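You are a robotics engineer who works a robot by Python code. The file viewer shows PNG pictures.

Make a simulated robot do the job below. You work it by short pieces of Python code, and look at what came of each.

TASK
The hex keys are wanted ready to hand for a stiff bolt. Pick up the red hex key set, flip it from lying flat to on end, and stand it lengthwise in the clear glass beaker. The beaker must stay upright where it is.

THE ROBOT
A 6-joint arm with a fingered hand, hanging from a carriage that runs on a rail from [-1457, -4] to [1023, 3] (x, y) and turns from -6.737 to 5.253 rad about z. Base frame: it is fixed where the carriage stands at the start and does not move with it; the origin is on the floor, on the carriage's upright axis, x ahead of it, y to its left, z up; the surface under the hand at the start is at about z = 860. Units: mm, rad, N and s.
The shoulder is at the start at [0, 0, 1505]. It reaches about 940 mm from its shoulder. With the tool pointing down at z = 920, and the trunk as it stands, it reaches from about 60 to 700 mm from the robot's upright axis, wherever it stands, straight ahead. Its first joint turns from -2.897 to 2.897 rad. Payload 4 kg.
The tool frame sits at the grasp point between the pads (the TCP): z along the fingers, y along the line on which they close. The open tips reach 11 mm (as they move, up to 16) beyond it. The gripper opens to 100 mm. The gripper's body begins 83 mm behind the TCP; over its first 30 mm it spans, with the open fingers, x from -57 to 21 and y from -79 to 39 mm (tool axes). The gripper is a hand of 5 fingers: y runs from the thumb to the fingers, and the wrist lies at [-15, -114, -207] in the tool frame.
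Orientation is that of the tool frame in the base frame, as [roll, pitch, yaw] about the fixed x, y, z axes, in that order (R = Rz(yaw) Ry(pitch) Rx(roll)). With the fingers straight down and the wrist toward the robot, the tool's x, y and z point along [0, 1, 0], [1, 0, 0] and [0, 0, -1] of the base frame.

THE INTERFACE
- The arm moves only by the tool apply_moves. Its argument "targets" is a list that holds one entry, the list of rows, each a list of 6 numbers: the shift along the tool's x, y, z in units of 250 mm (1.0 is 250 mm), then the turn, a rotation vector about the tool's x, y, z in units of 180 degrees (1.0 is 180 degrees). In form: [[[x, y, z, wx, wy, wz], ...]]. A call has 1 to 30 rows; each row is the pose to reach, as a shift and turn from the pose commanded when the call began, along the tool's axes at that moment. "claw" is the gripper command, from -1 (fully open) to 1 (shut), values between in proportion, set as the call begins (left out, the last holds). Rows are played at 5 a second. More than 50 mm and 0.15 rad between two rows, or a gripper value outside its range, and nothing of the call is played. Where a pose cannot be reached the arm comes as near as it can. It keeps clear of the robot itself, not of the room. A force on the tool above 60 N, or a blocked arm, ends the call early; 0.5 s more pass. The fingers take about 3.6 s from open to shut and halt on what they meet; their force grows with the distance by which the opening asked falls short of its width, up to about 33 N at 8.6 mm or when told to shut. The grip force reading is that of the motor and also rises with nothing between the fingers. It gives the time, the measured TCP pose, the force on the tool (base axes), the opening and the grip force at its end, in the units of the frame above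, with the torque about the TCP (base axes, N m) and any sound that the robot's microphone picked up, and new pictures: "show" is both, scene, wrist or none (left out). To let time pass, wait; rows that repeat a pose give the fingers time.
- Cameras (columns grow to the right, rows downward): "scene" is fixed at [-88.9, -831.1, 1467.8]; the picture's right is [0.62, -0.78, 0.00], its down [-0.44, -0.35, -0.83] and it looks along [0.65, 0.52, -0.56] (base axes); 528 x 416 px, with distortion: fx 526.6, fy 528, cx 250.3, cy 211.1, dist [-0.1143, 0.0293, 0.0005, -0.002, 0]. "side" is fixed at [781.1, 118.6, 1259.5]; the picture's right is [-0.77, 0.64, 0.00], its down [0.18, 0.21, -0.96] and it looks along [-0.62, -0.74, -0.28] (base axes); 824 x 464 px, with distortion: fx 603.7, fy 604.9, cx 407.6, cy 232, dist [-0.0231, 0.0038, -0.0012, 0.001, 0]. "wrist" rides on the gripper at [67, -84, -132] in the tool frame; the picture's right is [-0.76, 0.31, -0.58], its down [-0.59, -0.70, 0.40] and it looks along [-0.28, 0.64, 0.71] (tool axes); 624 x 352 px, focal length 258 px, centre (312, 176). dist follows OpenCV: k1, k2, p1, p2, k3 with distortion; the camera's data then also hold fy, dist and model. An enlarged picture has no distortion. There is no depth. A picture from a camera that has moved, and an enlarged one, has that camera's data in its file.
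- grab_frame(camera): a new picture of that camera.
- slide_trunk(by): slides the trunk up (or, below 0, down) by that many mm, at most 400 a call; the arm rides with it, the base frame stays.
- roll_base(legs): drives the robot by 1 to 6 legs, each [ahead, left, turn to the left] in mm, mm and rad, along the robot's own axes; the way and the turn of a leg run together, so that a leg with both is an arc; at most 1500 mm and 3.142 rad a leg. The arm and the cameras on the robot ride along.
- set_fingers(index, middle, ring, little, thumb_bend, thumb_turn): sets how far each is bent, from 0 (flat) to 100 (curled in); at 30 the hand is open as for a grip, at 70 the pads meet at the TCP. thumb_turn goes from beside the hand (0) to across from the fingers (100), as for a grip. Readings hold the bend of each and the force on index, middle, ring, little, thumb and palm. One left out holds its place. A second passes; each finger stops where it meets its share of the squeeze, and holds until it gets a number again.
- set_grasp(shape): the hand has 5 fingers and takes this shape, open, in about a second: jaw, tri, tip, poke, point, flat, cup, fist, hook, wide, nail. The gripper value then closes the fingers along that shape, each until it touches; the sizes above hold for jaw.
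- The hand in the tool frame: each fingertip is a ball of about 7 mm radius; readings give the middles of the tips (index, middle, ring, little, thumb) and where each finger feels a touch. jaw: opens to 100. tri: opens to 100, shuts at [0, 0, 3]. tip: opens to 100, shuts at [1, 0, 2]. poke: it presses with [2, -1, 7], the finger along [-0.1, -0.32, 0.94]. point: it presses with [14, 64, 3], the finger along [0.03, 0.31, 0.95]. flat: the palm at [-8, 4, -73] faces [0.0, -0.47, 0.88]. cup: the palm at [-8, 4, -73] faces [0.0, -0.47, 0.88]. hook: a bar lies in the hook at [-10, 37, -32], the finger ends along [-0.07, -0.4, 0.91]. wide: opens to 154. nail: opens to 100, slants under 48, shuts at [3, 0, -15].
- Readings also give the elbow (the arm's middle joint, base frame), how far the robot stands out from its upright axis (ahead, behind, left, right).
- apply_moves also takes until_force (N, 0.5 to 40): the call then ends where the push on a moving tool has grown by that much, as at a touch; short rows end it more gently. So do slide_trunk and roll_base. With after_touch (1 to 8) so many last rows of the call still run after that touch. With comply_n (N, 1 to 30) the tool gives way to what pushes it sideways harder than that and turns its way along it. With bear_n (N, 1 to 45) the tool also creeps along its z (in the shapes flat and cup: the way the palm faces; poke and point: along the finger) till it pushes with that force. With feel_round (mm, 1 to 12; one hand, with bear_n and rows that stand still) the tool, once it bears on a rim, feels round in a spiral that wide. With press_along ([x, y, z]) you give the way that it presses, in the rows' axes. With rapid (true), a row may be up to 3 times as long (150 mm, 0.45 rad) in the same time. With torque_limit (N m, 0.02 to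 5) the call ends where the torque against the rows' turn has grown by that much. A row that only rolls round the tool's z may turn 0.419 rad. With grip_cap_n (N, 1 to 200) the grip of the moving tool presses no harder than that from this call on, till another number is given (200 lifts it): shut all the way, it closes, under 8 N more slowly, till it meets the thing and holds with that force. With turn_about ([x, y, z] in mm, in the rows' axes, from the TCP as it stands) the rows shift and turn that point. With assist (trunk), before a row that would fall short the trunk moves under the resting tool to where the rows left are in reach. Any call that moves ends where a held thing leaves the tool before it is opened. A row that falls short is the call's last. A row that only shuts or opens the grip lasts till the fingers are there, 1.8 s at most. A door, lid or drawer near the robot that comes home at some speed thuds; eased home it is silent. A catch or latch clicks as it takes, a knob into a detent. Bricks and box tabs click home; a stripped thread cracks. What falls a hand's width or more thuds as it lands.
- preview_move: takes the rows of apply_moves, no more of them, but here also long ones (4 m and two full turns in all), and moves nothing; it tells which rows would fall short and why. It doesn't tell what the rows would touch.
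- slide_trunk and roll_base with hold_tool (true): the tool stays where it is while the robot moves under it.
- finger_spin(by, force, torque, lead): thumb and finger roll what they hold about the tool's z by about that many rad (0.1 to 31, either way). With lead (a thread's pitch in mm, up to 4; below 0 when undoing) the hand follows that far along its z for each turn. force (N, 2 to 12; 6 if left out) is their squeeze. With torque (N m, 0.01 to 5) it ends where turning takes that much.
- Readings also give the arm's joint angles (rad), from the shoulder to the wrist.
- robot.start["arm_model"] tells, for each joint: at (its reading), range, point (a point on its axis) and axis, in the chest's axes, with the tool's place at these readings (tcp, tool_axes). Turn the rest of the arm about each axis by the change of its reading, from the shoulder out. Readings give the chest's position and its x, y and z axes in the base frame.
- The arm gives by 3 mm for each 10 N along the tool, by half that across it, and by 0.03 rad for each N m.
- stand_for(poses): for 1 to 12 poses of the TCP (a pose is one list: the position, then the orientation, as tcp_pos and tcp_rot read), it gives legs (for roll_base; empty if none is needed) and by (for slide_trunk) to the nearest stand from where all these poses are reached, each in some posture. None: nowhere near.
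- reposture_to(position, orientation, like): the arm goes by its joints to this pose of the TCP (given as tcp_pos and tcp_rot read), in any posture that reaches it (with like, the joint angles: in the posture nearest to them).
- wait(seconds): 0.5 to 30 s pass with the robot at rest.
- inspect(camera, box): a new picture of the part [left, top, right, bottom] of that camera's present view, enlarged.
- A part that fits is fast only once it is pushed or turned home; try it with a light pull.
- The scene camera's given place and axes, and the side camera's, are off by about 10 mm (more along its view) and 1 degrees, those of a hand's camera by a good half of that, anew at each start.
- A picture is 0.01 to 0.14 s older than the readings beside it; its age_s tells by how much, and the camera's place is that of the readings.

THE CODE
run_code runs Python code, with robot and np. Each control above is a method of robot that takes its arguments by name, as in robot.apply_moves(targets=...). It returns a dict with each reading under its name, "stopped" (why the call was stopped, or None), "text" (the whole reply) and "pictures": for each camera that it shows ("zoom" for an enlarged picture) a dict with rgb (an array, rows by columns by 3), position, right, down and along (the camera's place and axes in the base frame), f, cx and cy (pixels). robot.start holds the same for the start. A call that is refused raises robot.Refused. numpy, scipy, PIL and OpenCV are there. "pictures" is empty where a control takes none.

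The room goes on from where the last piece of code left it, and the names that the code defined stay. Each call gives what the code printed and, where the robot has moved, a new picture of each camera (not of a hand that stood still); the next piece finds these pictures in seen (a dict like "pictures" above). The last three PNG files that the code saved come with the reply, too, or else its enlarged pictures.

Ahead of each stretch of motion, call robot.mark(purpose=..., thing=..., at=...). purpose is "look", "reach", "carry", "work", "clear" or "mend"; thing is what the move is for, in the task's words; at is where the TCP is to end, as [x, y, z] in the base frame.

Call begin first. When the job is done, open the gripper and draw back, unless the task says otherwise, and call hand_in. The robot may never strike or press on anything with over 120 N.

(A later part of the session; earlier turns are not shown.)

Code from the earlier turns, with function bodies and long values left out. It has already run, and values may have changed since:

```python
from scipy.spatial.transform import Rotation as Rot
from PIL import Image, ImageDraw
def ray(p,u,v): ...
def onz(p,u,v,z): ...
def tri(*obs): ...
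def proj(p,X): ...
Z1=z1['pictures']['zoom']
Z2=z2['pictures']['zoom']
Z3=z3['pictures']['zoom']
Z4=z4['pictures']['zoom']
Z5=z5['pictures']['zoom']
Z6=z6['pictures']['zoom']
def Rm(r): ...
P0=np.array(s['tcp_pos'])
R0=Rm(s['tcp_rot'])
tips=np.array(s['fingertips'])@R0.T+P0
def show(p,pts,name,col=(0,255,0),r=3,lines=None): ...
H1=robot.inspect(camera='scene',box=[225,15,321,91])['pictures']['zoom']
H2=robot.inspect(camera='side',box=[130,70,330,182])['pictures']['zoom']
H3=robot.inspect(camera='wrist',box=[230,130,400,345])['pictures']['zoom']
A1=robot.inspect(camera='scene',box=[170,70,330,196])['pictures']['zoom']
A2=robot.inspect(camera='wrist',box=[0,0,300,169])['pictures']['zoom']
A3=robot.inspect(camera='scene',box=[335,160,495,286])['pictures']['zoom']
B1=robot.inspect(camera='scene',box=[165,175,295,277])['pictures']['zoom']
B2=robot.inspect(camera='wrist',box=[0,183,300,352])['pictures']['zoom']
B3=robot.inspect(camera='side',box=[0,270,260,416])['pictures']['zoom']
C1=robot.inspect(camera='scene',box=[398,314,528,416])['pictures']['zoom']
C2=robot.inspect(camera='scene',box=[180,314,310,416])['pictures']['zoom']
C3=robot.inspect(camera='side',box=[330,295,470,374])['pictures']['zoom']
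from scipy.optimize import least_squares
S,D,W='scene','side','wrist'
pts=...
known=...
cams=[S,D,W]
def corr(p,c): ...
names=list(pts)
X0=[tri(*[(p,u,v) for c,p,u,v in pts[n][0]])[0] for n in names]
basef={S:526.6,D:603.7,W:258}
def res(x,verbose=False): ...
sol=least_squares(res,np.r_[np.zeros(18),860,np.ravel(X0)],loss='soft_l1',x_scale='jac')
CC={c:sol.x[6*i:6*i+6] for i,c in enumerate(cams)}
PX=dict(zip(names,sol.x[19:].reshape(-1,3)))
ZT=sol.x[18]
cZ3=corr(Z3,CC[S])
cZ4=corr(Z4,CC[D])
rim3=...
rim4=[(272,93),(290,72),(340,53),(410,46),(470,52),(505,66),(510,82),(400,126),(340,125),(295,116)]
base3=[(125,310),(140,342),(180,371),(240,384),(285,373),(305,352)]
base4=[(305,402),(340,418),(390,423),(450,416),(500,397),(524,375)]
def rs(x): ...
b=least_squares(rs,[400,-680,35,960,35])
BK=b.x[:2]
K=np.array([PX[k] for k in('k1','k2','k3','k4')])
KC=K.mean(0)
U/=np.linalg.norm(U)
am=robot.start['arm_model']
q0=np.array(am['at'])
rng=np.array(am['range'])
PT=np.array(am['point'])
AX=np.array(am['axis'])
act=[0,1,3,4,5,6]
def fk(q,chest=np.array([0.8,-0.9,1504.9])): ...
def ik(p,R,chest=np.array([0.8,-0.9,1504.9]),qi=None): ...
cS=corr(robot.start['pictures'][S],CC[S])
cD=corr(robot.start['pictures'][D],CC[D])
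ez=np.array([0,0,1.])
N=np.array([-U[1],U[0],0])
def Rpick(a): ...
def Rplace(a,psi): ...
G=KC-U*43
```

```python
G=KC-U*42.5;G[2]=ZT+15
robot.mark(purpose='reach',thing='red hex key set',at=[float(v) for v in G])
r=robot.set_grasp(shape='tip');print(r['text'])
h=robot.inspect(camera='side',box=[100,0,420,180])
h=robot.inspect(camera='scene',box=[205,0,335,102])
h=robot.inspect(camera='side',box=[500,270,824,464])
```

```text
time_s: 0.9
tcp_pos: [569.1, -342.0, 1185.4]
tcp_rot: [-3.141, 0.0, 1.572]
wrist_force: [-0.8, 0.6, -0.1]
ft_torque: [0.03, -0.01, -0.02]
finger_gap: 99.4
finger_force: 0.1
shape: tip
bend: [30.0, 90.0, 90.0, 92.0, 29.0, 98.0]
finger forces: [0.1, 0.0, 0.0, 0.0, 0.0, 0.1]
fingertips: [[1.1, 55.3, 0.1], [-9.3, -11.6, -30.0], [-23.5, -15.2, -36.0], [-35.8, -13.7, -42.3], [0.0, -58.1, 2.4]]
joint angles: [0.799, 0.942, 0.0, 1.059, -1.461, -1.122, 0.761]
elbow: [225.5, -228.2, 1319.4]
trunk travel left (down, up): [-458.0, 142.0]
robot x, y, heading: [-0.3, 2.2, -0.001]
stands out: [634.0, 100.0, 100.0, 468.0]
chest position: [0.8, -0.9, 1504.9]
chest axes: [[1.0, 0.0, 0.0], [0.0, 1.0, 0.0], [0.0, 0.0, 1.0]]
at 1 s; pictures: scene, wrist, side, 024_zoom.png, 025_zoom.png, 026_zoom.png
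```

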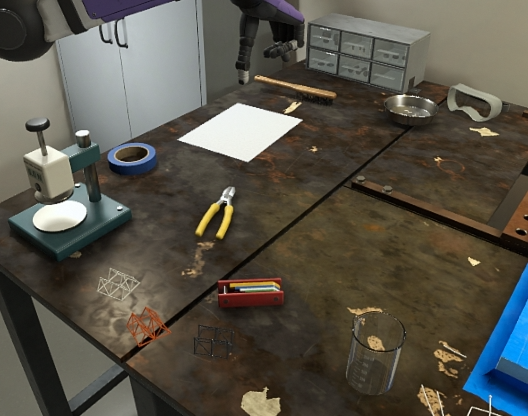

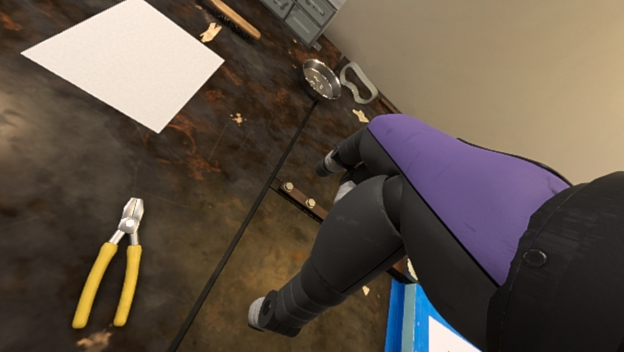

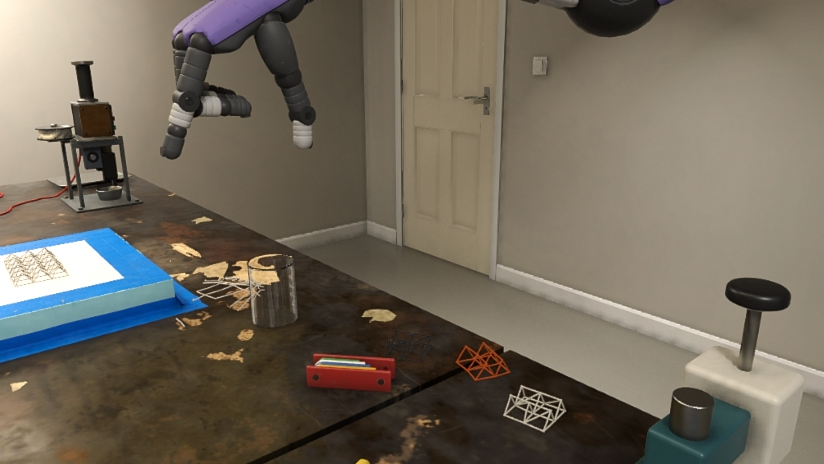

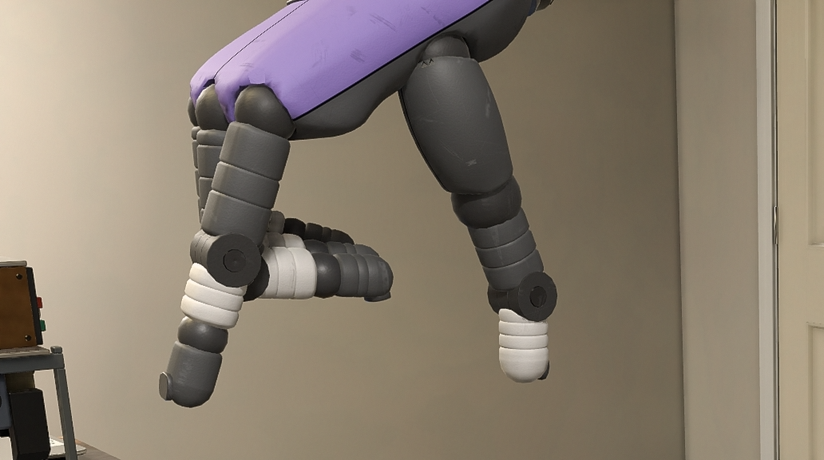

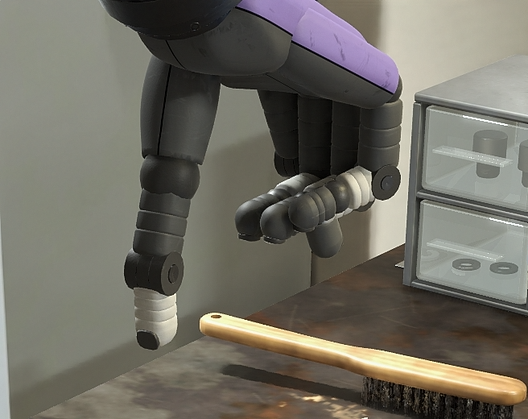

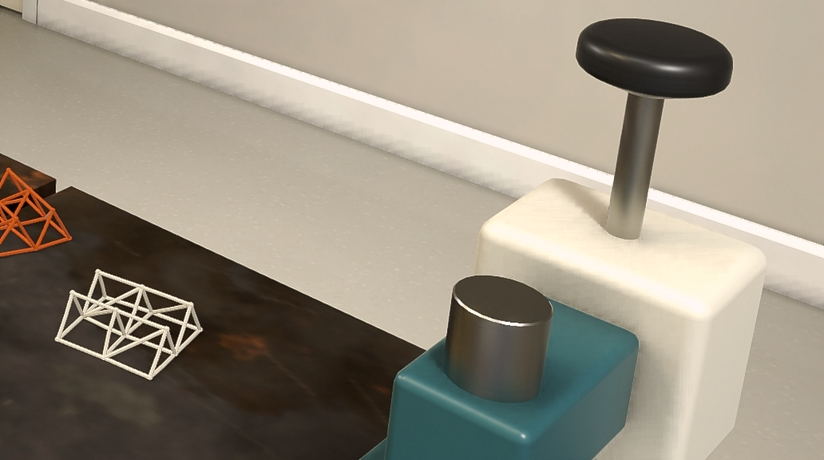

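```python
_,_,P=fk(q0)
sk=np.array([P[1],P[3],P[4],P[5],P[6]])
c=dict(corr(seen['scene'],CC[S]));c['rgb']=np.array(Image.fromarray(seen['scene']['rgb']).resize((1056,832)));c['f']*=2;c['fy']*=2;c['cx']*=2;c['cy']*=2
def circ(cam,X,r):
    d=X-cam['position'];d/=np.linalg.norm(d);a=np.cross(d,ez);a/=np.linalg.norm(a);b=np.cross(d,a)
    return np.array([X+r*(np.cos(t)*a+np.sin(t)*b) for t in np.linspace(0,6.283,40)])
show(c,sk[1:],'sk.png',lines=[sk[1:],circ(c,P[3],50),circ(c,P[4],45),circ(c,(P[3]+P[4])/2,45)])
c2=corr(seen['side'],CC[D]);show(c2,sk[1:],'sk2.png',lines=[circ(c2,P[3],50),circ(c2,(P[3]+P[4])/2,45)])
def segd(a,b,X):
    t=np.clip((X-a)@(b-a)/((b-a)@(b-a)),0,1);return np.linalg.norm(a+t*(b-a)-X)
knob=np.array([326.5,-29,1090]);bodyc=[np.array([310,-62,1040]),np.array([345,-62,1040]),np.array([409,-42,1036])]
for cx in (0,50,100):
  ch=np.array([0.8+cx,-0.9,1504.9])
  for a in(15,20,25,30):
    q,e=ik(G,Rpick(np.radians(a)),ch);P=fk(q,ch)[2];print(cx,'pick',a,q,round(e,1),'elbow',P[3],'j4',P[4],'knob',round(segd(P[3],P[4],knob)),[round(segd(P[3],P[4],X)) for X in bodyc])
    for psi in(-120,-105,-90):
        q,e=ik(np.r_[BK,962],Rplace(np.radians(a),np.radians(psi)),ch);P=fk(q,ch)[2];print('      place',psi,q,round(e,1))
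```

```text
0 pick 15 [ 0.45  0.65  0.    0.47  1.12 -0.79  1.09] 0.0 elbow [ 228.94 -112.5  1231.72] j4 [ 415.76 -203.92 1088.48] knob 147 [152, 147, 167]
      place -120 [ 0.85  0.79  0.    0.23  0.44  0.21 -1.12] 46.5
      place -105 [ 0.94  0.77  0.    0.22  0.19  0.32 -1.29] 24.6
      place -90 [ 1.08  0.76  0.    0.22 -0.17  0.34 -1.5 ] 18.3
0 pick 20 [ 0.44  0.56  0.    0.61  1.13 -0.75  1.1 ] 0.0 elbow [ 208.77  -99.01 1211.22] j4 [ 403.75 -191.02 1079.69] knob 130 [131, 129, 153]
      place -120 [ 0.86  0.81  0.    0.22  0.43  0.16 -1.08] 39.9
      place -105 [ 0.95  0.79  0.    0.22  0.17  0.25 -1.24] 18.4
      place -90 [ 1.08  0.78  0.    0.22 -0.18  0.27 -1.46] 13.0
0 pick 25 [ 0.43  0.5   0.    0.7   1.12 -0.71  1.15] 0.0 elbow [ 191.66  -87.93 1196.48] j4 [ 391.03 -178.87 1070.92] knob 118 [114, 113, 141]
      place -120 [ 0.87  0.83  0.    0.22  0.41  0.1  -1.04] 33.8
      place -105 [ 0.96  0.81  0.    0.22  0.15  0.18 -1.2 ] 13.1
      place -90 [ 1.09  0.8   0.    0.22 -0.2   0.19 -1.41] 9.0
0 pick 30 [ 0.42  0.44  0.    0.77  1.11 -0.65  1.22] 0.0 elbow [ 176.96  -78.62 1185.44] j4 [ 378.34 -167.49 1061.63] knob 109 [99, 99, 132]
      place -120 [ 0.88  0.85  0.    0.22  0.38  0.04 -1.  ] 28.3
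      place -105 [ 0.97  0.83  0.    0.22  0.12  0.11 -1.16] 8.9
      place -90 [ 1.11  0.82  0.    0.22 -0.22  0.1  -1.36] 6.8
50 pick 15 [ 0.5   0.46  0.    0.81  1.24 -0.83  0.87] 0.0 elbow [ 225.71  -95.48 1189.32] j4 [ 426.31 -203.97 1080.84] knob 125 [130, 129, 156]
      place -120 [ 0.9   0.76  0.    0.23  0.46  0.26 -1.13] 27.3
      place -105 [ 1.01  0.74  0.    0.22  0.16  0.39 -1.31] 6.1
      place -90 [ 1.18  0.73  0.    0.22 -0.28  0.38 -1.58] 4.3
50 pick 20 [ 0.48  0.39  0.    0.91  1.21 -0.79  0.93] 0.0 elbow [ 207.72  -83.49 1176.75] j4 [ 411.9  -190.98 1074.1 ] knob 114 [114, 115, 145]
      place -120 [ 0.9   0.78  0.    0.23  0.45  0.2  -1.09] 20.2
      place -105 [ 1.02  0.71  0.    0.32  0.14  0.26 -1.28] 0.0
      place -90 [ 1.19  0.69  0.    0.35 -0.29  0.23 -1.5 ] 0.0
50 pick 25 [ 0.47  0.34  0.    0.97  1.17 -0.74  1.01] 0.0 elbow [ 191.22  -72.88 1166.92] j4 [ 397.38 -178.6  1066.43] knob 105 [100, 102, 136]
      place -120 [ 0.91  0.8   0.    0.22  0.42  0.14 -1.05] 13.5
      place -105 [ 1.03  0.65  0.    0.5   0.1   0.07 -1.25] 0.0
      place -90 [ 1.19  0.65  0.    0.48 -0.3   0.07 -1.43] 0.0
50 pick 30 [ 0.46  0.29  0.    1.02  1.14 -0.68  1.1 ] 0.0 elbow [ 176.42  -63.65 1159.34] j4 [ 383.27 -167.01 1057.81] knob 99 [87, 91, 128]
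      place -120 [ 0.92  0.82  0.    0.22  0.39  0.07 -1.01] 7.5
      place -105 [ 1.05  0.63  0.    0.58  0.06 -0.06 -1.21] 0.0
      place -90 [ 1.2   0.66  0.    0.53 -0.32 -0.05 -1.36] 0.0
100 pick 15 [ 0.55  0.32  0.    1.04  1.29 -0.85  0.73] 0.0 elbow [ 231.7   -81.32 1165.01] j4 [ 433.64 -205.43 1077.86] knob 108 [113, 116, 147]
      place -120 [ 0.95  0.73  0.    0.23  0.47  0.32 -1.13] 9.9
      place -105 [ 1.1   0.54  0.    0.58  0.07  0.24 -1.38] 0.0
      place -90 [ 1.29  0.58  0.    0.49 -0.39  0.25 -1.59] 0.0
100 pick 20 [ 0.54  0.26  0.    1.12  1.24 -0.8   0.82] 0.0 elbow [ 213.78  -68.96 1156.  ] j4 [ 417.68 -191.81 1071.69] knob 99 [100, 104, 138]
      place -120 [ 0.95  0.75  0.    0.23  0.45  0.25 -1.09] 2.3
      place -105 [ 1.12  0.52  0.    0.68  0.04  0.09 -1.34] 0.0
      place -90 [ 1.29  0.55  0.    0.61 -0.38  0.1  -1.51] 0.0
100 pick 25 [ 0.53  0.2   0.    1.17  1.18 -0.75  0.92] 0.0 elbow [ 197.1   -57.84 1149.07] j4 [ 401.9  -178.97 1064.41] knob 94 [88, 93, 131]
      place -120 [ 0.97  0.65  0.    0.49  0.4   0.05 -1.12] 0.0
      place -105 [ 1.13  0.51  0.    0.75  0.01 -0.03 -1.29] 0.0
      place -90 [ 1.3   0.55  0.    0.67 -0.4  -0.02 -1.44] 0.0
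100 pick 30 [ 0.53  0.15  0.    1.21  1.12 -0.69  1.02] 0.0 elbow [ 182.03  -48.09 1143.92] j4 [ 386.77 -167.06 1056.12] knob 90 [77, 84, 124]
      place -120 [ 1.    0.61  0.    0.62  0.35 -0.09 -1.11] 0.0
      place -105 [ 1.15  0.51  0.    0.8  -0.03 -0.15 -1.24] 0.0
      place -90 [ 1.31  0.56  0.    0.7  -0.42 -0.13 -1.37] 0.0
at 1 s; pictures: sk.png, sk2.png
```

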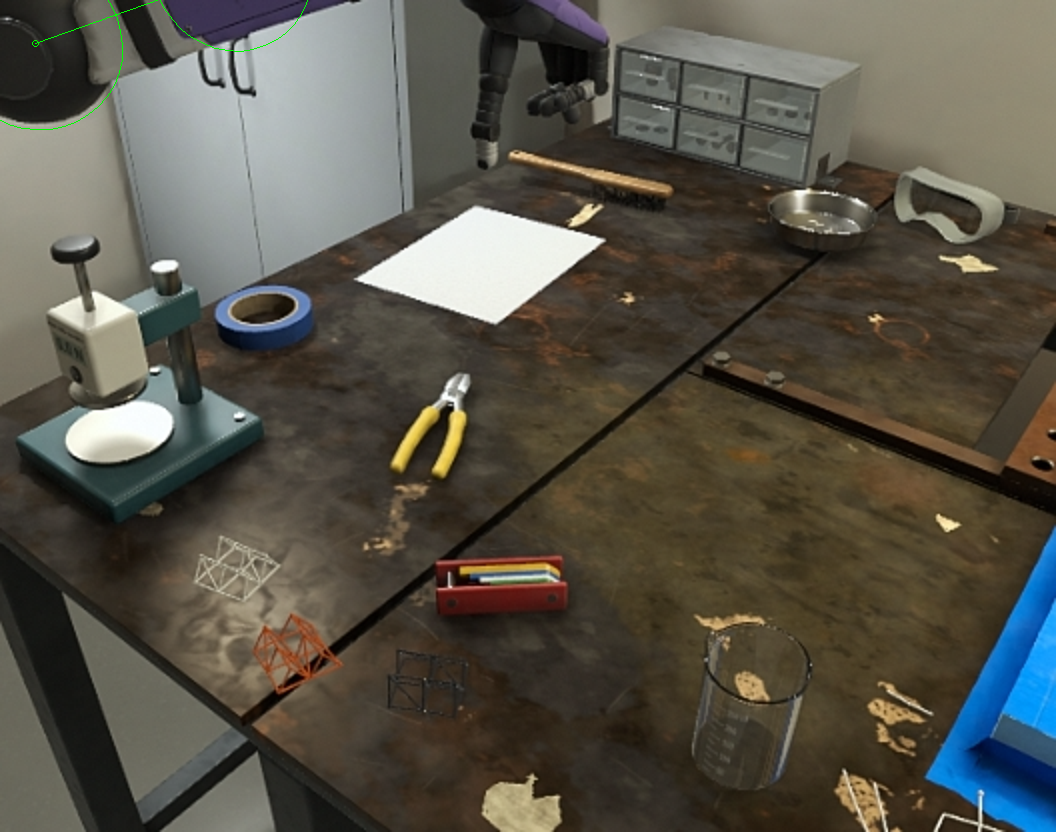

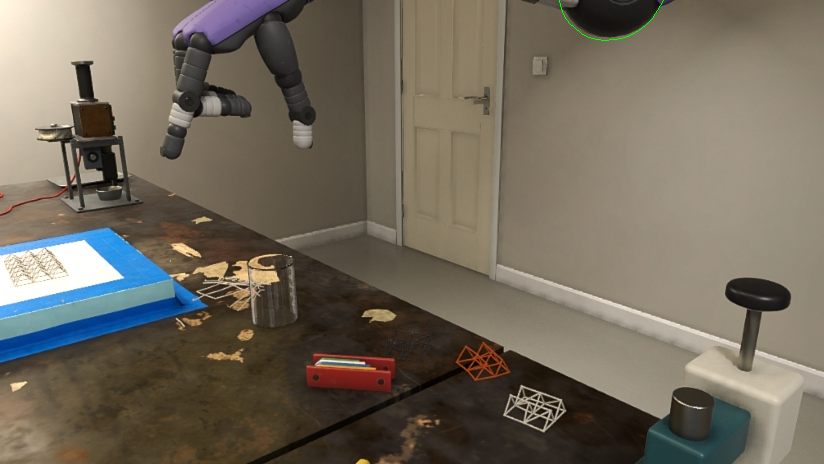

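```python
from scipy.spatial.transform import Slerp
cmdP=P0.copy();cmdR=R0.copy()
def rows_for(poses):
    return [[*(cmdR.T@(p-cmdP)/250),*(Rot.from_matrix(cmdR.T@R).as_rotvec()/np.pi)] for p,R in poses]
def fl(rows): return [[[float(v) for v in r] for r in rows]]
def steps(poses):
    pp=[(cmdP,cmdR)]+poses
    return max(np.linalg.norm(a[0]-b[0]) for a,b in zip(pp,pp[1:])),max(Rot.from_matrix(a[1].T@b[1]).magnitude() for a,b in zip(pp,pp[1:]))
def go(poses,**kw):
    global cmdP,cmdR,last
    r=robot.apply_moves(targets=fl(rows_for(poses)),**kw);last=r
    if r['stopped']: cmdP,cmdR=np.array(r['tcp_pos']),Rm(r['tcp_rot'])
    else: cmdP,cmdR=poses[-1][0].copy(),poses[-1][1].copy()
    print(r['text']);print('cmd',cmdP,'stopped',r['stopped']);return r
def ease(n,k=0.2):
    t=(np.arange(n)+.5)/n;v=np.minimum(1,np.minimum(t,1-t)/k);return np.cumsum(v)/v.sum()
A=np.radians(25);RP=Rpick(A)
HOV=G+np.array([0,0,42.])
sl=Slerp([0,1],Rot.from_matrix([cmdR,RP]))
mid=np.array([HOV[0]+10,HOV[1]-10,1130])
path=[((1-s)**2*cmdP+2*s*(1-s)*mid+s*s*HOV,sl(min(s,1)).as_matrix()) for s in ease(24)]
q=q0
for p,R in path:
    q,e=ik(p,R,qi=q);P=fk(q)[2];print(p,q,round(e,1),round(segd(P[3],P[4],knob)),round(segd(P[1],P[3],knob)))
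print(steps(path));print(robot.preview_move(targets=fl(rows_for(path)))['text'])
```

```text
[ 567.09 -342.82 1184.7 ] [ 0.8   0.93  0.    1.08 -1.47 -1.12  0.78] 1.2 319 319
[ 561.12 -345.24 1182.83] [ 0.81  0.91  0.    1.13 -1.47 -1.13  0.81] 2.2 314 314
[ 551.39 -349.17 1179.53] [ 0.82  0.86  0.    1.2  -1.47 -1.14  0.87] 2.9 306 306
[ 538.19 -354.46 1174.53] [ 0.84  0.81  0.    1.3  -1.47 -1.17  0.95] 2.2 296 296
[ 521.97 -360.9  1167.45] [ 0.86  0.74  0.    1.41 -1.46 -1.2   1.04] 0.0 287 287
[ 505.58 -367.33 1159.08] [ 0.88  0.66  0.    1.51 -1.39 -1.23  1.07] 0.0 277 277
[ 490.15 -373.29 1149.87] [ 0.89  0.58  0.    1.61 -1.25 -1.28  1.05] 0.0 267 267
[ 475.68 -378.79 1139.81] [ 0.88  0.48  0.    1.7  -1.   -1.32  0.91] 0.0 257 257
[ 462.15 -383.82 1128.92] [ 0.83  0.37  0.    1.79 -0.5  -1.34  0.56] 0.0 244 246
[ 449.58 -388.39 1117.18] [ 0.71  0.3   0.    1.82  0.17 -1.32  0.1 ] 0.0 222 237
[ 437.96 -392.49 1104.6 ] [ 0.64  0.29  0.    1.81  0.55 -1.25 -0.11] 0.0 207 231
[ 427.29 -396.14 1091.18] [ 0.6   0.27  0.    1.79  0.76 -1.18 -0.17] 0.0 197 229
[ 417.58 -399.32 1076.92] [ 0.57  0.26  0.    1.76  0.89 -1.11 -0.15] 0.0 188 228
[ 408.82 -402.03 1061.81] [ 0.54  0.26  0.    1.72  0.99 -1.03 -0.1 ] 0.0 178 227
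[ 401.01 -404.28 1045.86] [ 0.52  0.26  0.    1.67  1.07 -0.97 -0.02] 0.0 168 225
[ 394.15 -406.07 1029.08] [ 0.49  0.27  0.    1.61  1.13 -0.91  0.08] 0.0 158 221
[ 388.25 -407.4  1011.45] [ 0.47  0.28  0.    1.53  1.19 -0.86  0.19] 0.0 148 216
[ 383.3  -408.26  992.97] [ 0.46  0.3   0.    1.43  1.24 -0.82  0.32] 0.0 139 210
[ 379.3  -408.66  973.66] [ 0.44  0.33  0.    1.32  1.27 -0.79  0.46] 0.0 131 203
[ 376.42 -408.61  954.79] [ 0.43  0.37  0.    1.19  1.29 -0.78  0.61] 0.0 126 195
[ 374.75 -408.29  939.6 ] [ 0.42  0.41  0.    1.08  1.3  -0.77  0.74] 0.0 123 189
[ 373.87 -407.91  928.48] [ 0.42  0.44  0.    0.99  1.29 -0.77  0.84] 0.0 121 185
[ 373.47 -407.62  921.69] [ 0.42  0.46  0.    0.93  1.29 -0.77  0.91] 0.0 121 183
[ 373.36 -407.52  919.41] [ 0.42  0.47  0.    0.91  1.28 -0.77  0.93] 0.0 121 182
(np.float64(19.727169187786938), 0.1263181094170987)
every row is in reach
fingertips at the last pose, as now bent (base frame): [[333.0, -445.0, 919.0], [368.0, -384.0, 942.0], [360.0, -370.0, 940.0], [351.0, -361.0, 942.0], [418.0, -369.0, 916.0]]
at 1 s; pictures: scene, wrist, side
```

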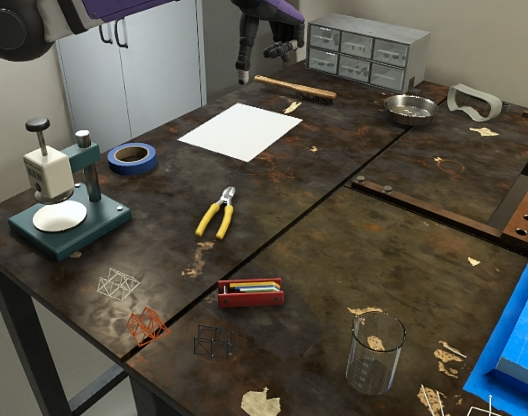

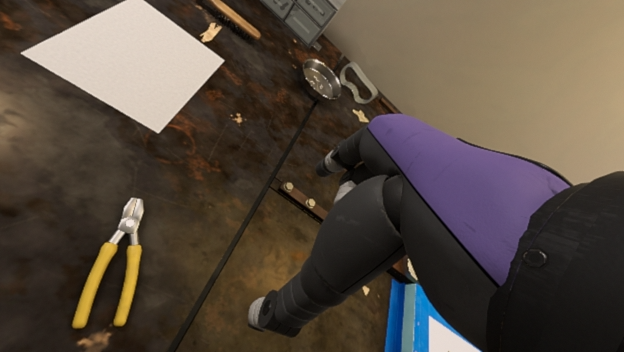

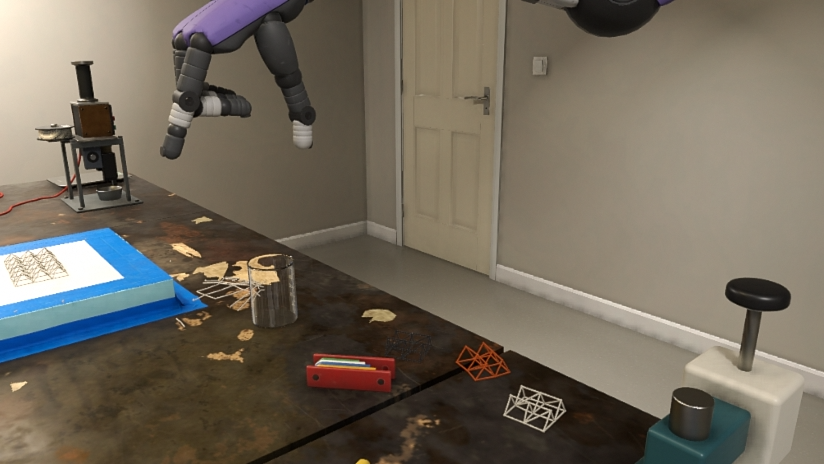

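```python
qh,_=ik(HOV,RP,qi=q)
qs,_=ik(cmdP,cmdR,qi=q0)
path=[];qq=qs
for s in ease(24):
    qj=qs+(qh-qs)*s
    p=(1-s)**2*cmdP+2*s*(1-s)*mid+s*s*HOV
    w=qj[4:].copy();w[1]-=0.15*np.sin(np.pi*s);w[2]-=0.3*np.sin(np.pi*s)
    f=lambda x:fk(np.r_[x[0],x[1],0,x[2],w])[0]-p
    x=least_squares(f,qq[[0,1,3]]).x;qq=np.r_[x[0],x[1],0,x[2],w]
    pp,R,P=fk(qq);path.append((p,R));print(p,qq,R[:,2],round(segd(P[3],P[4],knob)))
path[-1]=(HOV,RP)
print(steps(path));print(robot.preview_move(targets=fl(rows_for(path)))['text'])
```

```text
[ 567.09 -342.82 1184.7 ] [ 0.8   0.89  0.    1.16 -1.45 -1.12  0.76] [ 0.04 -0.03 -1.  ] 308
[ 561.12 -345.24 1182.83] [ 0.81  0.82  0.    1.29 -1.41 -1.12  0.75] [ 0.09 -0.07 -0.99] 292
[ 551.39 -349.17 1179.53] [ 0.83  0.73  0.    1.42 -1.33 -1.13  0.73] [ 0.13 -0.1  -0.99] 276
[ 538.19 -354.46 1174.53] [ 0.84  0.64  0.    1.54 -1.23 -1.13  0.7 ] [ 0.18 -0.11 -0.98] 264
[ 521.97 -360.9  1167.45] [ 0.86  0.54  0.    1.64 -1.09 -1.14  0.66] [ 0.22 -0.12 -0.97] 256
[ 505.58 -367.33 1159.08] [ 0.87  0.46  0.    1.72 -0.95 -1.14  0.63] [ 0.25 -0.11 -0.96] 253
[ 490.15 -373.29 1149.87] [ 0.87  0.39  0.    1.77 -0.81 -1.14  0.6 ] [ 0.27 -0.09 -0.96] 253
[ 475.68 -378.79 1139.81] [ 0.87  0.33  0.    1.81 -0.66 -1.14  0.58] [ 0.3  -0.08 -0.95] 252
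[ 462.15 -383.82 1128.92] [ 0.87  0.28  0.    1.83 -0.52 -1.13  0.56] [ 0.33 -0.06 -0.94] 251
[ 449.58 -388.39 1117.18] [ 0.86  0.23  0.    1.85 -0.38 -1.13  0.55] [ 0.36 -0.04 -0.93] 249
[ 437.96 -392.49 1104.6 ] [ 0.84  0.2   0.    1.85 -0.23 -1.11  0.54] [ 0.39 -0.02 -0.92] 245
[ 427.29 -396.14 1091.18] [ 0.83  0.16  0.    1.85 -0.09 -1.1   0.55] [ 0.42 -0.01 -0.91] 240
[ 417.58 -399.32 1076.92] [ 0.8   0.14  0.    1.84  0.05 -1.08  0.56] [ 0.46 -0.01 -0.89] 233
[ 408.82 -402.03 1061.81] [ 0.77  0.12  0.    1.82  0.19 -1.05  0.58] [ 0.49 -0.01 -0.87] 224
[ 401.01 -404.28 1045.86] [ 0.73  0.11  0.    1.79  0.34 -1.02  0.61] [ 0.52 -0.03 -0.85] 214
[ 394.15 -406.07 1029.08] [ 0.69  0.11  0.    1.75  0.48 -0.99  0.65] [ 0.54 -0.05 -0.84] 201
[ 388.25 -407.4  1011.45] [ 0.65  0.11  0.    1.7   0.62 -0.96  0.69] [ 0.56 -0.09 -0.83] 187
[ 383.3  -408.26  992.97] [ 0.6   0.13  0.    1.63  0.77 -0.92  0.73] [ 0.56 -0.14 -0.82] 172
[ 379.3  -408.66  973.66] [ 0.55  0.17  0.    1.53  0.91 -0.88  0.79] [ 0.54 -0.19 -0.82] 155
[ 376.42 -408.61  954.79] [ 0.5   0.23  0.    1.4   1.04 -0.84  0.84] [ 0.49 -0.24 -0.83] 139
[ 374.75 -408.29  939.6 ] [ 0.46  0.3   0.    1.26  1.15 -0.81  0.88] [ 0.44 -0.28 -0.85] 128
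[ 373.87 -407.91  928.48] [ 0.44  0.37  0.    1.11  1.22 -0.79  0.91] [ 0.37 -0.31 -0.88] 122
[ 373.47 -407.62  921.69] [ 0.42  0.43  0.    0.97  1.27 -0.78  0.93] [ 0.31 -0.31 -0.9 ] 120
[ 373.36 -407.52  919.41] [ 0.42  0.47  0.    0.91  1.28 -0.77  0.93] [ 0.28 -0.31 -0.91] 121
(np.float64(19.727169187786938), 0.13544624217228918)
every row is in reach
fingertips at the last pose, as now bent (base frame): [[333.0, -445.0, 919.0], [368.0, -384.0, 942.0], [360.0, -370.0, 940.0], [351.0, -361.0, 942.0], [418.0, -369.0, 916.0]]
at 1 s; pictures: scene, wrist, side
```

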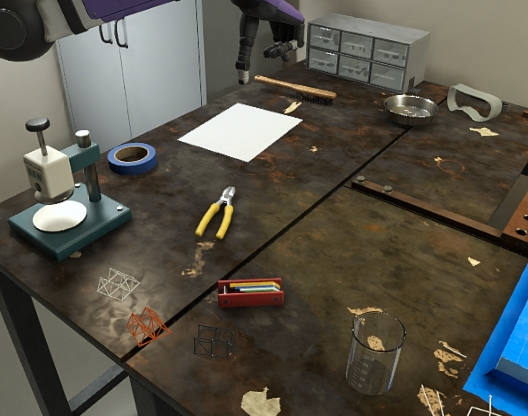

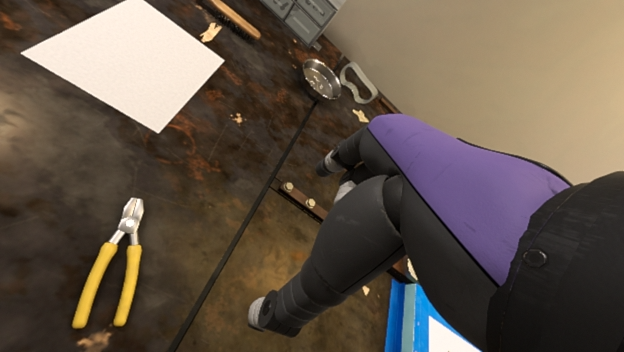

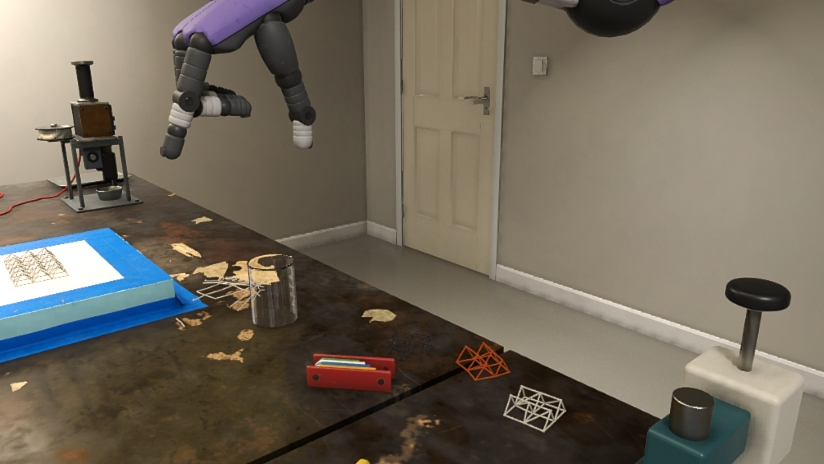

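```python
robot.mark(purpose='reach',thing='red hex key set',at=[float(v) for v in G])
r=go(path,claw=0.04)
def tipsb(r): return np.array(r['fingertips'])@Rm(r['tcp_rot']).T+np.array(r['tcp_pos'])
def zoom(cam,X,w):
    full=corr(robot.start['pictures'][cam],CC[cam]);u,v=proj(full,X)[0];Hh,Ww=full['rgb'].shape[:2];hh=w*Hh/Ww
    l=np.clip(u-w/2,0,Ww-w);t=np.clip(v-hh/2,0,Hh-hh)
    return corr(robot.inspect(camera=cam,box=[int(l),int(t),int(l+w),int(t+hh)])['pictures']['zoom'],CC[cam])
def boxlines(c,R,hs=(52,15.8,14.2)):
    L=[]
    for ax in range(3):
        o=[i for i in range(3) if i!=ax]
        for s1 in(-1,1):
            for s2 in(-1,1):
                b=c+R[:,o[0]]*hs[o[0]]*s1+R[:,o[1]]*hs[o[1]]*s2;L.append(np.array([b-R[:,ax]*hs[ax],b+R[:,ax]*hs[ax]]))
    return L
OC=np.r_[KC[:2],ZT+14.2];OR=np.c_[U,N,ez]
T=tipsb(r);print(T,(T-OC)@OR)
for cam,w in((S,130),(D,230)):
    z=zoom(cam,OC+[-15,15,25],w);show(z,[],cam+'_z.png',lines=boxlines(OC,OR)+[circ(z,T[0],7),circ(z,T[4],7)])
```

```text
time_s: 6.2
tcp_pos: [373.7, -407.0, 918.0]
tcp_rot: [-3.138, -0.438, -0.841]
wrist_force: [0.8, -0.3, -0.3]
ft_torque: [0.02, 0.03, -0.01]
finger_gap: 47.4
finger_force: 0.1
shape: tip
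bend: [50.0, 91.0, 94.0, 96.0, 51.0, 100.0]
finger forces: [0.1, 0.0, 0.1, 0.1, 0.1, 0.1]
fingertips: [[0.2, 30.9, 4.3], [-8.7, -12.5, -32.7], [-23.8, -17.3, -41.1], [-33.0, -15.8, -48.8], [0.0, -32.2, 2.7]]
joint angles: [0.419, 0.471, 0.0, 0.895, 1.274, -0.771, 0.949]
elbow: [186.3, -82.9, 1192.0]
joints allow a turn about the tool's z of: [1.571, -4.712]
trunk travel left (down, up): [-458.0, 142.0]
robot x, y, heading: [-0.3, 2.2, -0.001]
stands out: [464.0, 95.0, 94.0, 440.0]
chest position: [0.8, -0.9, 1504.9]
chest axes: [[1.0, 0.0, 0.0], [0.0, 1.0, 0.0], [0.0, 0.0, 1.0]]
cmd [ 373.36 -407.52  919.41] stopped None
[[ 352.05 -429.12  914.09]
 [ 368.42 -382.52  943.96]
 [ 360.47 -366.49  945.18]
 [ 351.61 -358.87  948.25]
 [ 398.44 -386.34  915.66]] [[-40.75 -30.29  37.48]
 [-64.36  13.09  67.35]
 [-81.58  17.95  68.57]
 [-93.18  16.48  71.63]
 [-41.4   32.8   39.05]]
at 6 s; pictures: scene, wrist, side, scene_z.png, side_z.png
```

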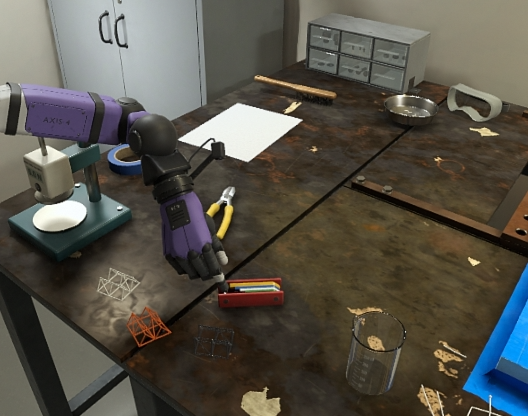

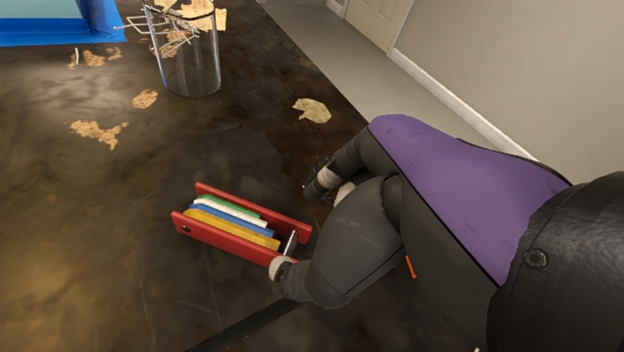

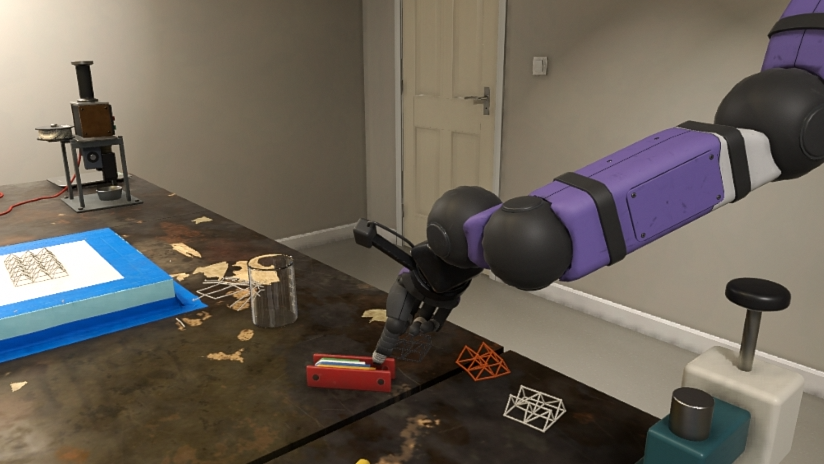

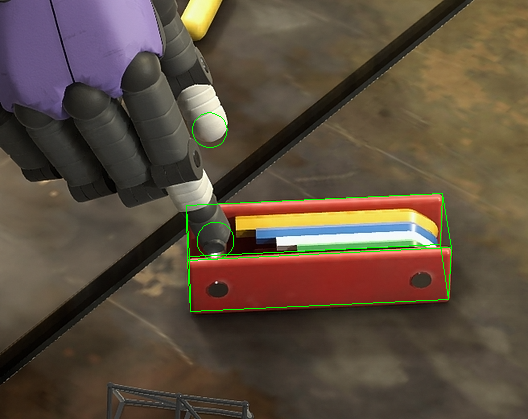

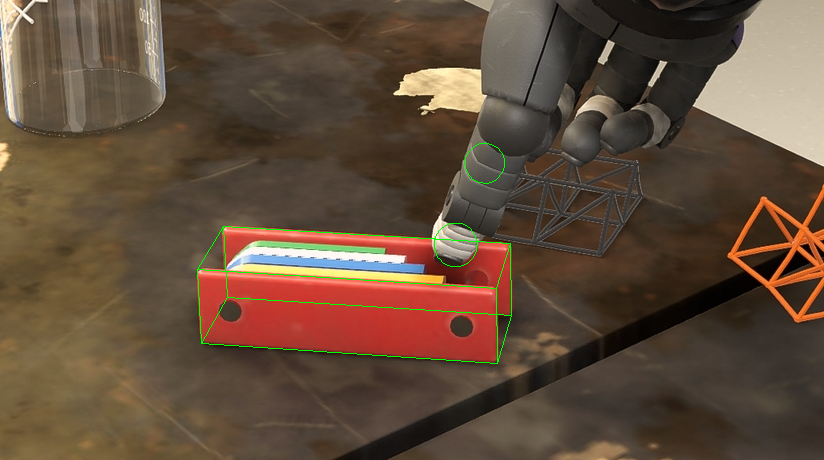

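```python
def ring(c,r,z): return np.array([[c[0]+r*np.cos(t),c[1]+r*np.sin(t),z] for t in np.linspace(0,6.283,50)])
W1=robot.inspect(camera='wrist',box=[140,160,380,295])['pictures']['zoom']
W2=robot.inspect(camera='wrist',box=[40,0,280,135])['pictures']['zoom']
for n,w in(('w1',W1),('w2',W2)):
    z=corr(w,CC[W]);show(z,[PX[k] for k in('tape','st1','st2','blk','ball')],n+'.png',lines=boxlines(OC,OR)+[circ(z,T[0],7),circ(z,T[4],7),ring(BK,33.8,ZT+1),ring(BK,34.7,956.6)])
```

```text
at 6 s; pictures: w1.png, w2.png
```

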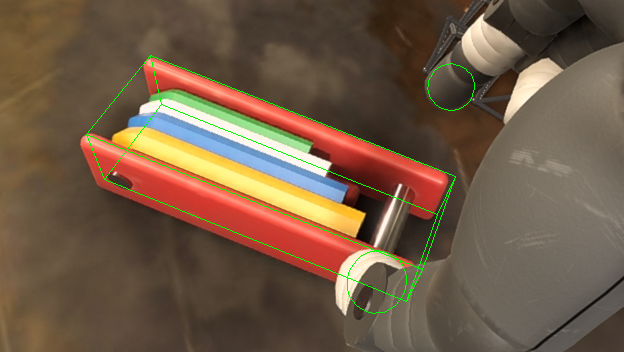

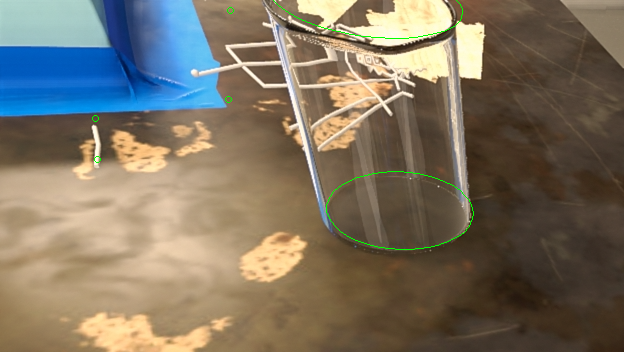

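```python
GP=cmdP+np.array([0,0,-38.])-1.2*U-1.0*N
robot.mark(purpose='reach',thing='red hex key set',at=[float(v) for v in GP])
p0=cmdP.copy()
r=go([(p0+(GP-p0)*s,RP) for s in ease(5,0.3)])
T=tipsb(r);print((T-OC)@OR)
if not r['stopped'] and np.linalg.norm(r['wrist_force'])<3:
    r=go([(GP,RP)],claw=1.0)
    T=tipsb(r);print((T-OC)@OR)
for cam,w in((S,110),(D,180)):
    z=zoom(cam,OC+[-15,15,15],w);show(z,[],cam+'_z.png',lines=boxlines(OC,OR)+[circ(z,T[0],7),circ(z,T[4],7)])
```

```text
time_s: 7.6
tcp_pos: [371.9, -408.5, 881.5]
tcp_rot: [-3.138, -0.438, -0.839]
wrist_force: [-0.3, 1.0, -0.5]
ft_torque: [0.02, -0.01, -0.02]
finger_gap: 47.4
finger_force: 0.0
shape: tip
bend: [50.0, 91.0, 94.0, 96.0, 51.0, 100.0]
finger forces: [0.1, 0.1, 0.0, 0.0, 0.1, 0.0]
fingertips: [[0.2, 30.9, 4.3], [-8.7, -12.5, -32.7], [-23.8, -17.3, -41.1], [-33.0, -15.8, -48.8], [0.0, -32.2, 2.7]]
joint angles: [0.429, 0.492, 0.0, 0.723, 1.134, -0.714, 1.141]
elbow: [189.5, -86.6, 1196.8]
joints allow a turn about the tool's z of: [1.396, -4.538]
trunk travel left (down, up): [-458.0, 142.0]
robot x, y, heading: [-0.3, 2.2, -0.001]
stands out: [463.0, 96.0, 94.0, 440.0]
chest position: [0.8, -0.9, 1504.9]
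chest axes: [[1.0, 0.0, 0.0], [0.0, 1.0, 0.0], [0.0, 0.0, 1.0]]
cmd [ 371.81 -407.3   881.41] stopped None
[[-40.79 -32.63   0.98]
 [-64.48  10.71  30.85]
 [-81.71  15.53  32.07]
 [-93.31  14.03  35.13]
 [-41.56  30.47   2.55]]
time_s: 9.3
tcp_pos: [371.8, -408.2, 881.4]
tcp_rot: [-3.138, -0.437, -0.839]
wrist_force: [-0.7, 1.0, -0.4]
mean force: [0.13, 0.11, -0.14]
ft_torque: [-0.03, 0.01, 0.02]
finger_gap: 30.4
finger_force: 33.5
shape: tip
bend: [57.0, 96.0, 97.0, 100.0, 58.0, 100.0]
finger forces: [29.5, 0.1, 0.1, 0.0, 29.6, 0.1]
fingertips: [[-0.3, 22.1, 4.0], [-9.1, -14.9, -39.7], [-23.1, -18.9, -47.0], [-29.7, -17.5, -56.7], [0.0, -20.9, 1.7]]
touch: [[0.1, 19.9, 2.8], -, -, -, [0.4, -16.6, 1.8]]
joint angles: [0.428, 0.492, 0.0, 0.723, 1.134, -0.714, 1.14]
elbow: [189.5, -86.6, 1196.8]
joints allow a turn about the tool's z of: [1.396, -4.538]
trunk travel left (down, up): [-458.0, 142.0]
robot x, y, heading: [-0.3, 2.2, -0.001]
stands out: [463.0, 96.0, 94.0, 434.0]
chest position: [0.8, -0.8, 1504.9]
chest axes: [[1.0, 0.0, 0.0], [0.0, 1.0, 0.0001], [0.0, -0.0001, 1.0]]
cmd [ 371.81 -407.3   881.41] stopped None
[[-41.65 -23.7    0.96]
 [-68.06  13.22  36.95]
 [-83.83  17.24  37.65]
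 [-93.92  15.83  43.64]
 [-42.29  19.29   3.31]]
at 9 s; pictures: scene, wrist, side, scene_z.png, side_z.png
```

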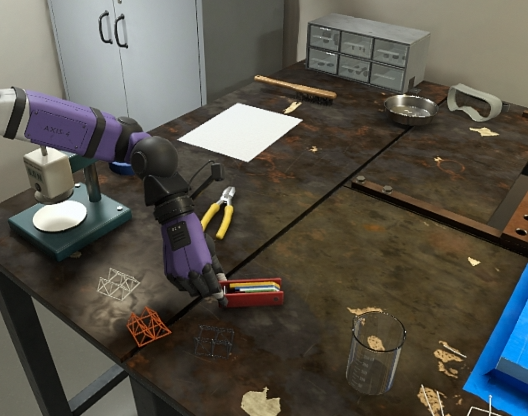

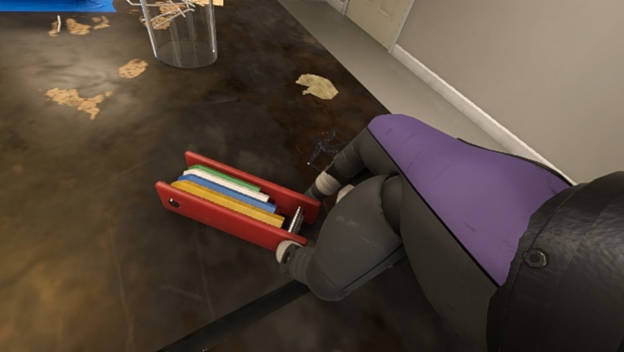

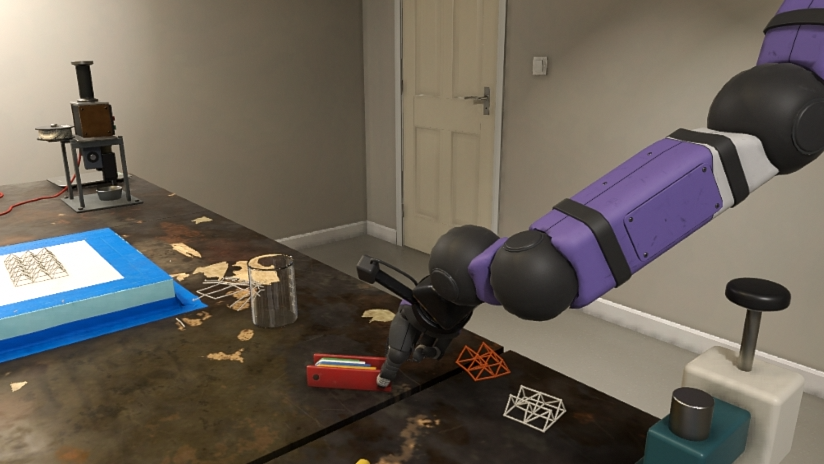

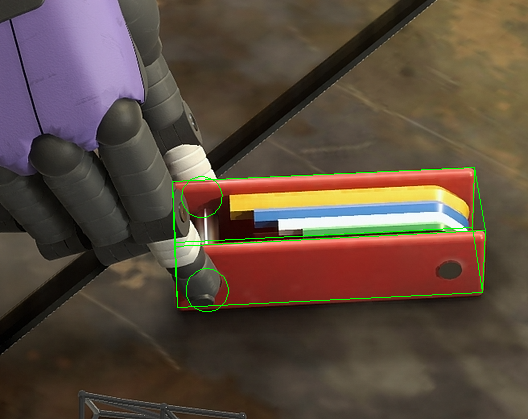

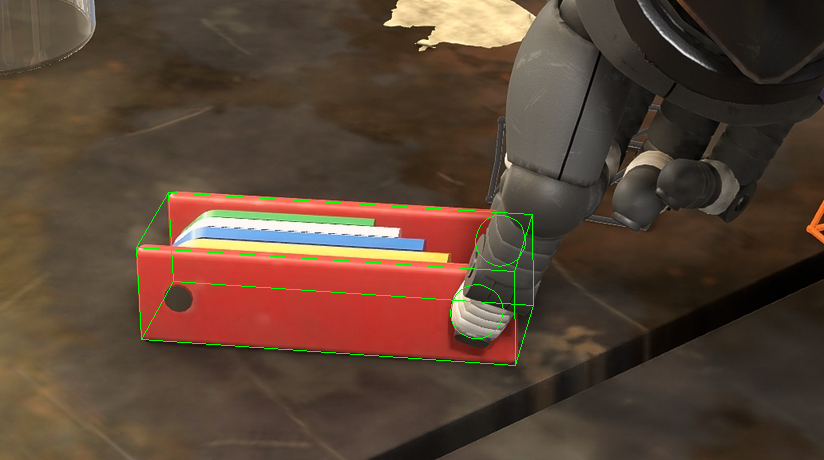

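```python
rG=r;RG=Rm(r['tcp_rot']);PG=np.array(r['tcp_pos'])
oc_t=RG.T@(OC-1.0*N-PG);oR_t=RG.T@OR
wristG=seen['wrist']['rgb'].copy()
robot.mark(purpose='carry',thing='red hex key set',at=[float(BK[0]),float(BK[1]),962.0])
p0=cmdP.copy()
r=go([(p0+ez*55*s+U*22*s*s,RP) for s in ease(7,0.3)])
def objpose(r):
    R=Rm(r['tcp_rot']);return np.array(r['tcp_pos'])+R@oc_t,R@oR_t
def look(r,ws=(130,230),extra=[]):
    c,R=objpose(r);T=tipsb(r);out={}
    for cam,w in zip((S,D),ws):
        z=zoom(cam,c,w);show(z,[],cam+'_z.png',lines=boxlines(c,R)+[circ(z,T[0],7),circ(z,T[4],7)]+extra);out[cam]=z
    return out
zz=look(r)
```

```text
time_s: 11.1
tcp_pos: [387.7, -424.7, 934.7]
tcp_rot: [-3.138, -0.438, -0.841]
wrist_force: [0.4, 0.6, -2.3]
ft_torque: [0.09, 0.04, 0.01]
finger_gap: 29.9
finger_force: 33.2
shape: tip
bend: [57.0, 100.0, 100.0, 100.0, 58.0, 100.0]
finger forces: [28.8, 0.0, 0.0, 0.1, 28.9, 0.0]
fingertips: [[0.3, 22.6, 2.7], [-7.7, -15.3, -49.1], [-22.8, -19.8, -54.8], [-32.3, -16.3, -62.5], [0.0, -20.9, 1.7]]
touch: [[0.4, 19.8, 3.2], -, -, -, [0.3, -16.1, 1.9]]
joint angles: [0.442, 0.534, 0.0, 0.846, 1.267, -0.773, 0.927]
elbow: [201.8, -93.8, 1204.7]
joints allow a turn about the tool's z of: [1.571, -4.712]
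trunk travel left (down, up): [-458.0, 142.0]
robot x, y, heading: [-0.3, 2.2, -0.001]
stands out: [477.0, 97.0, 94.0, 451.0]
chest position: [0.8, -0.9, 1504.9]
chest axes: [[1.0, 0.0, 0.0], [0.0, 1.0, 0.0], [0.0, 0.0, 1.0]]
cmd [ 386.56 -423.62  936.41] stopped None
at 11 s; pictures: scene, wrist, side, scene_z.png, side_z.png
```

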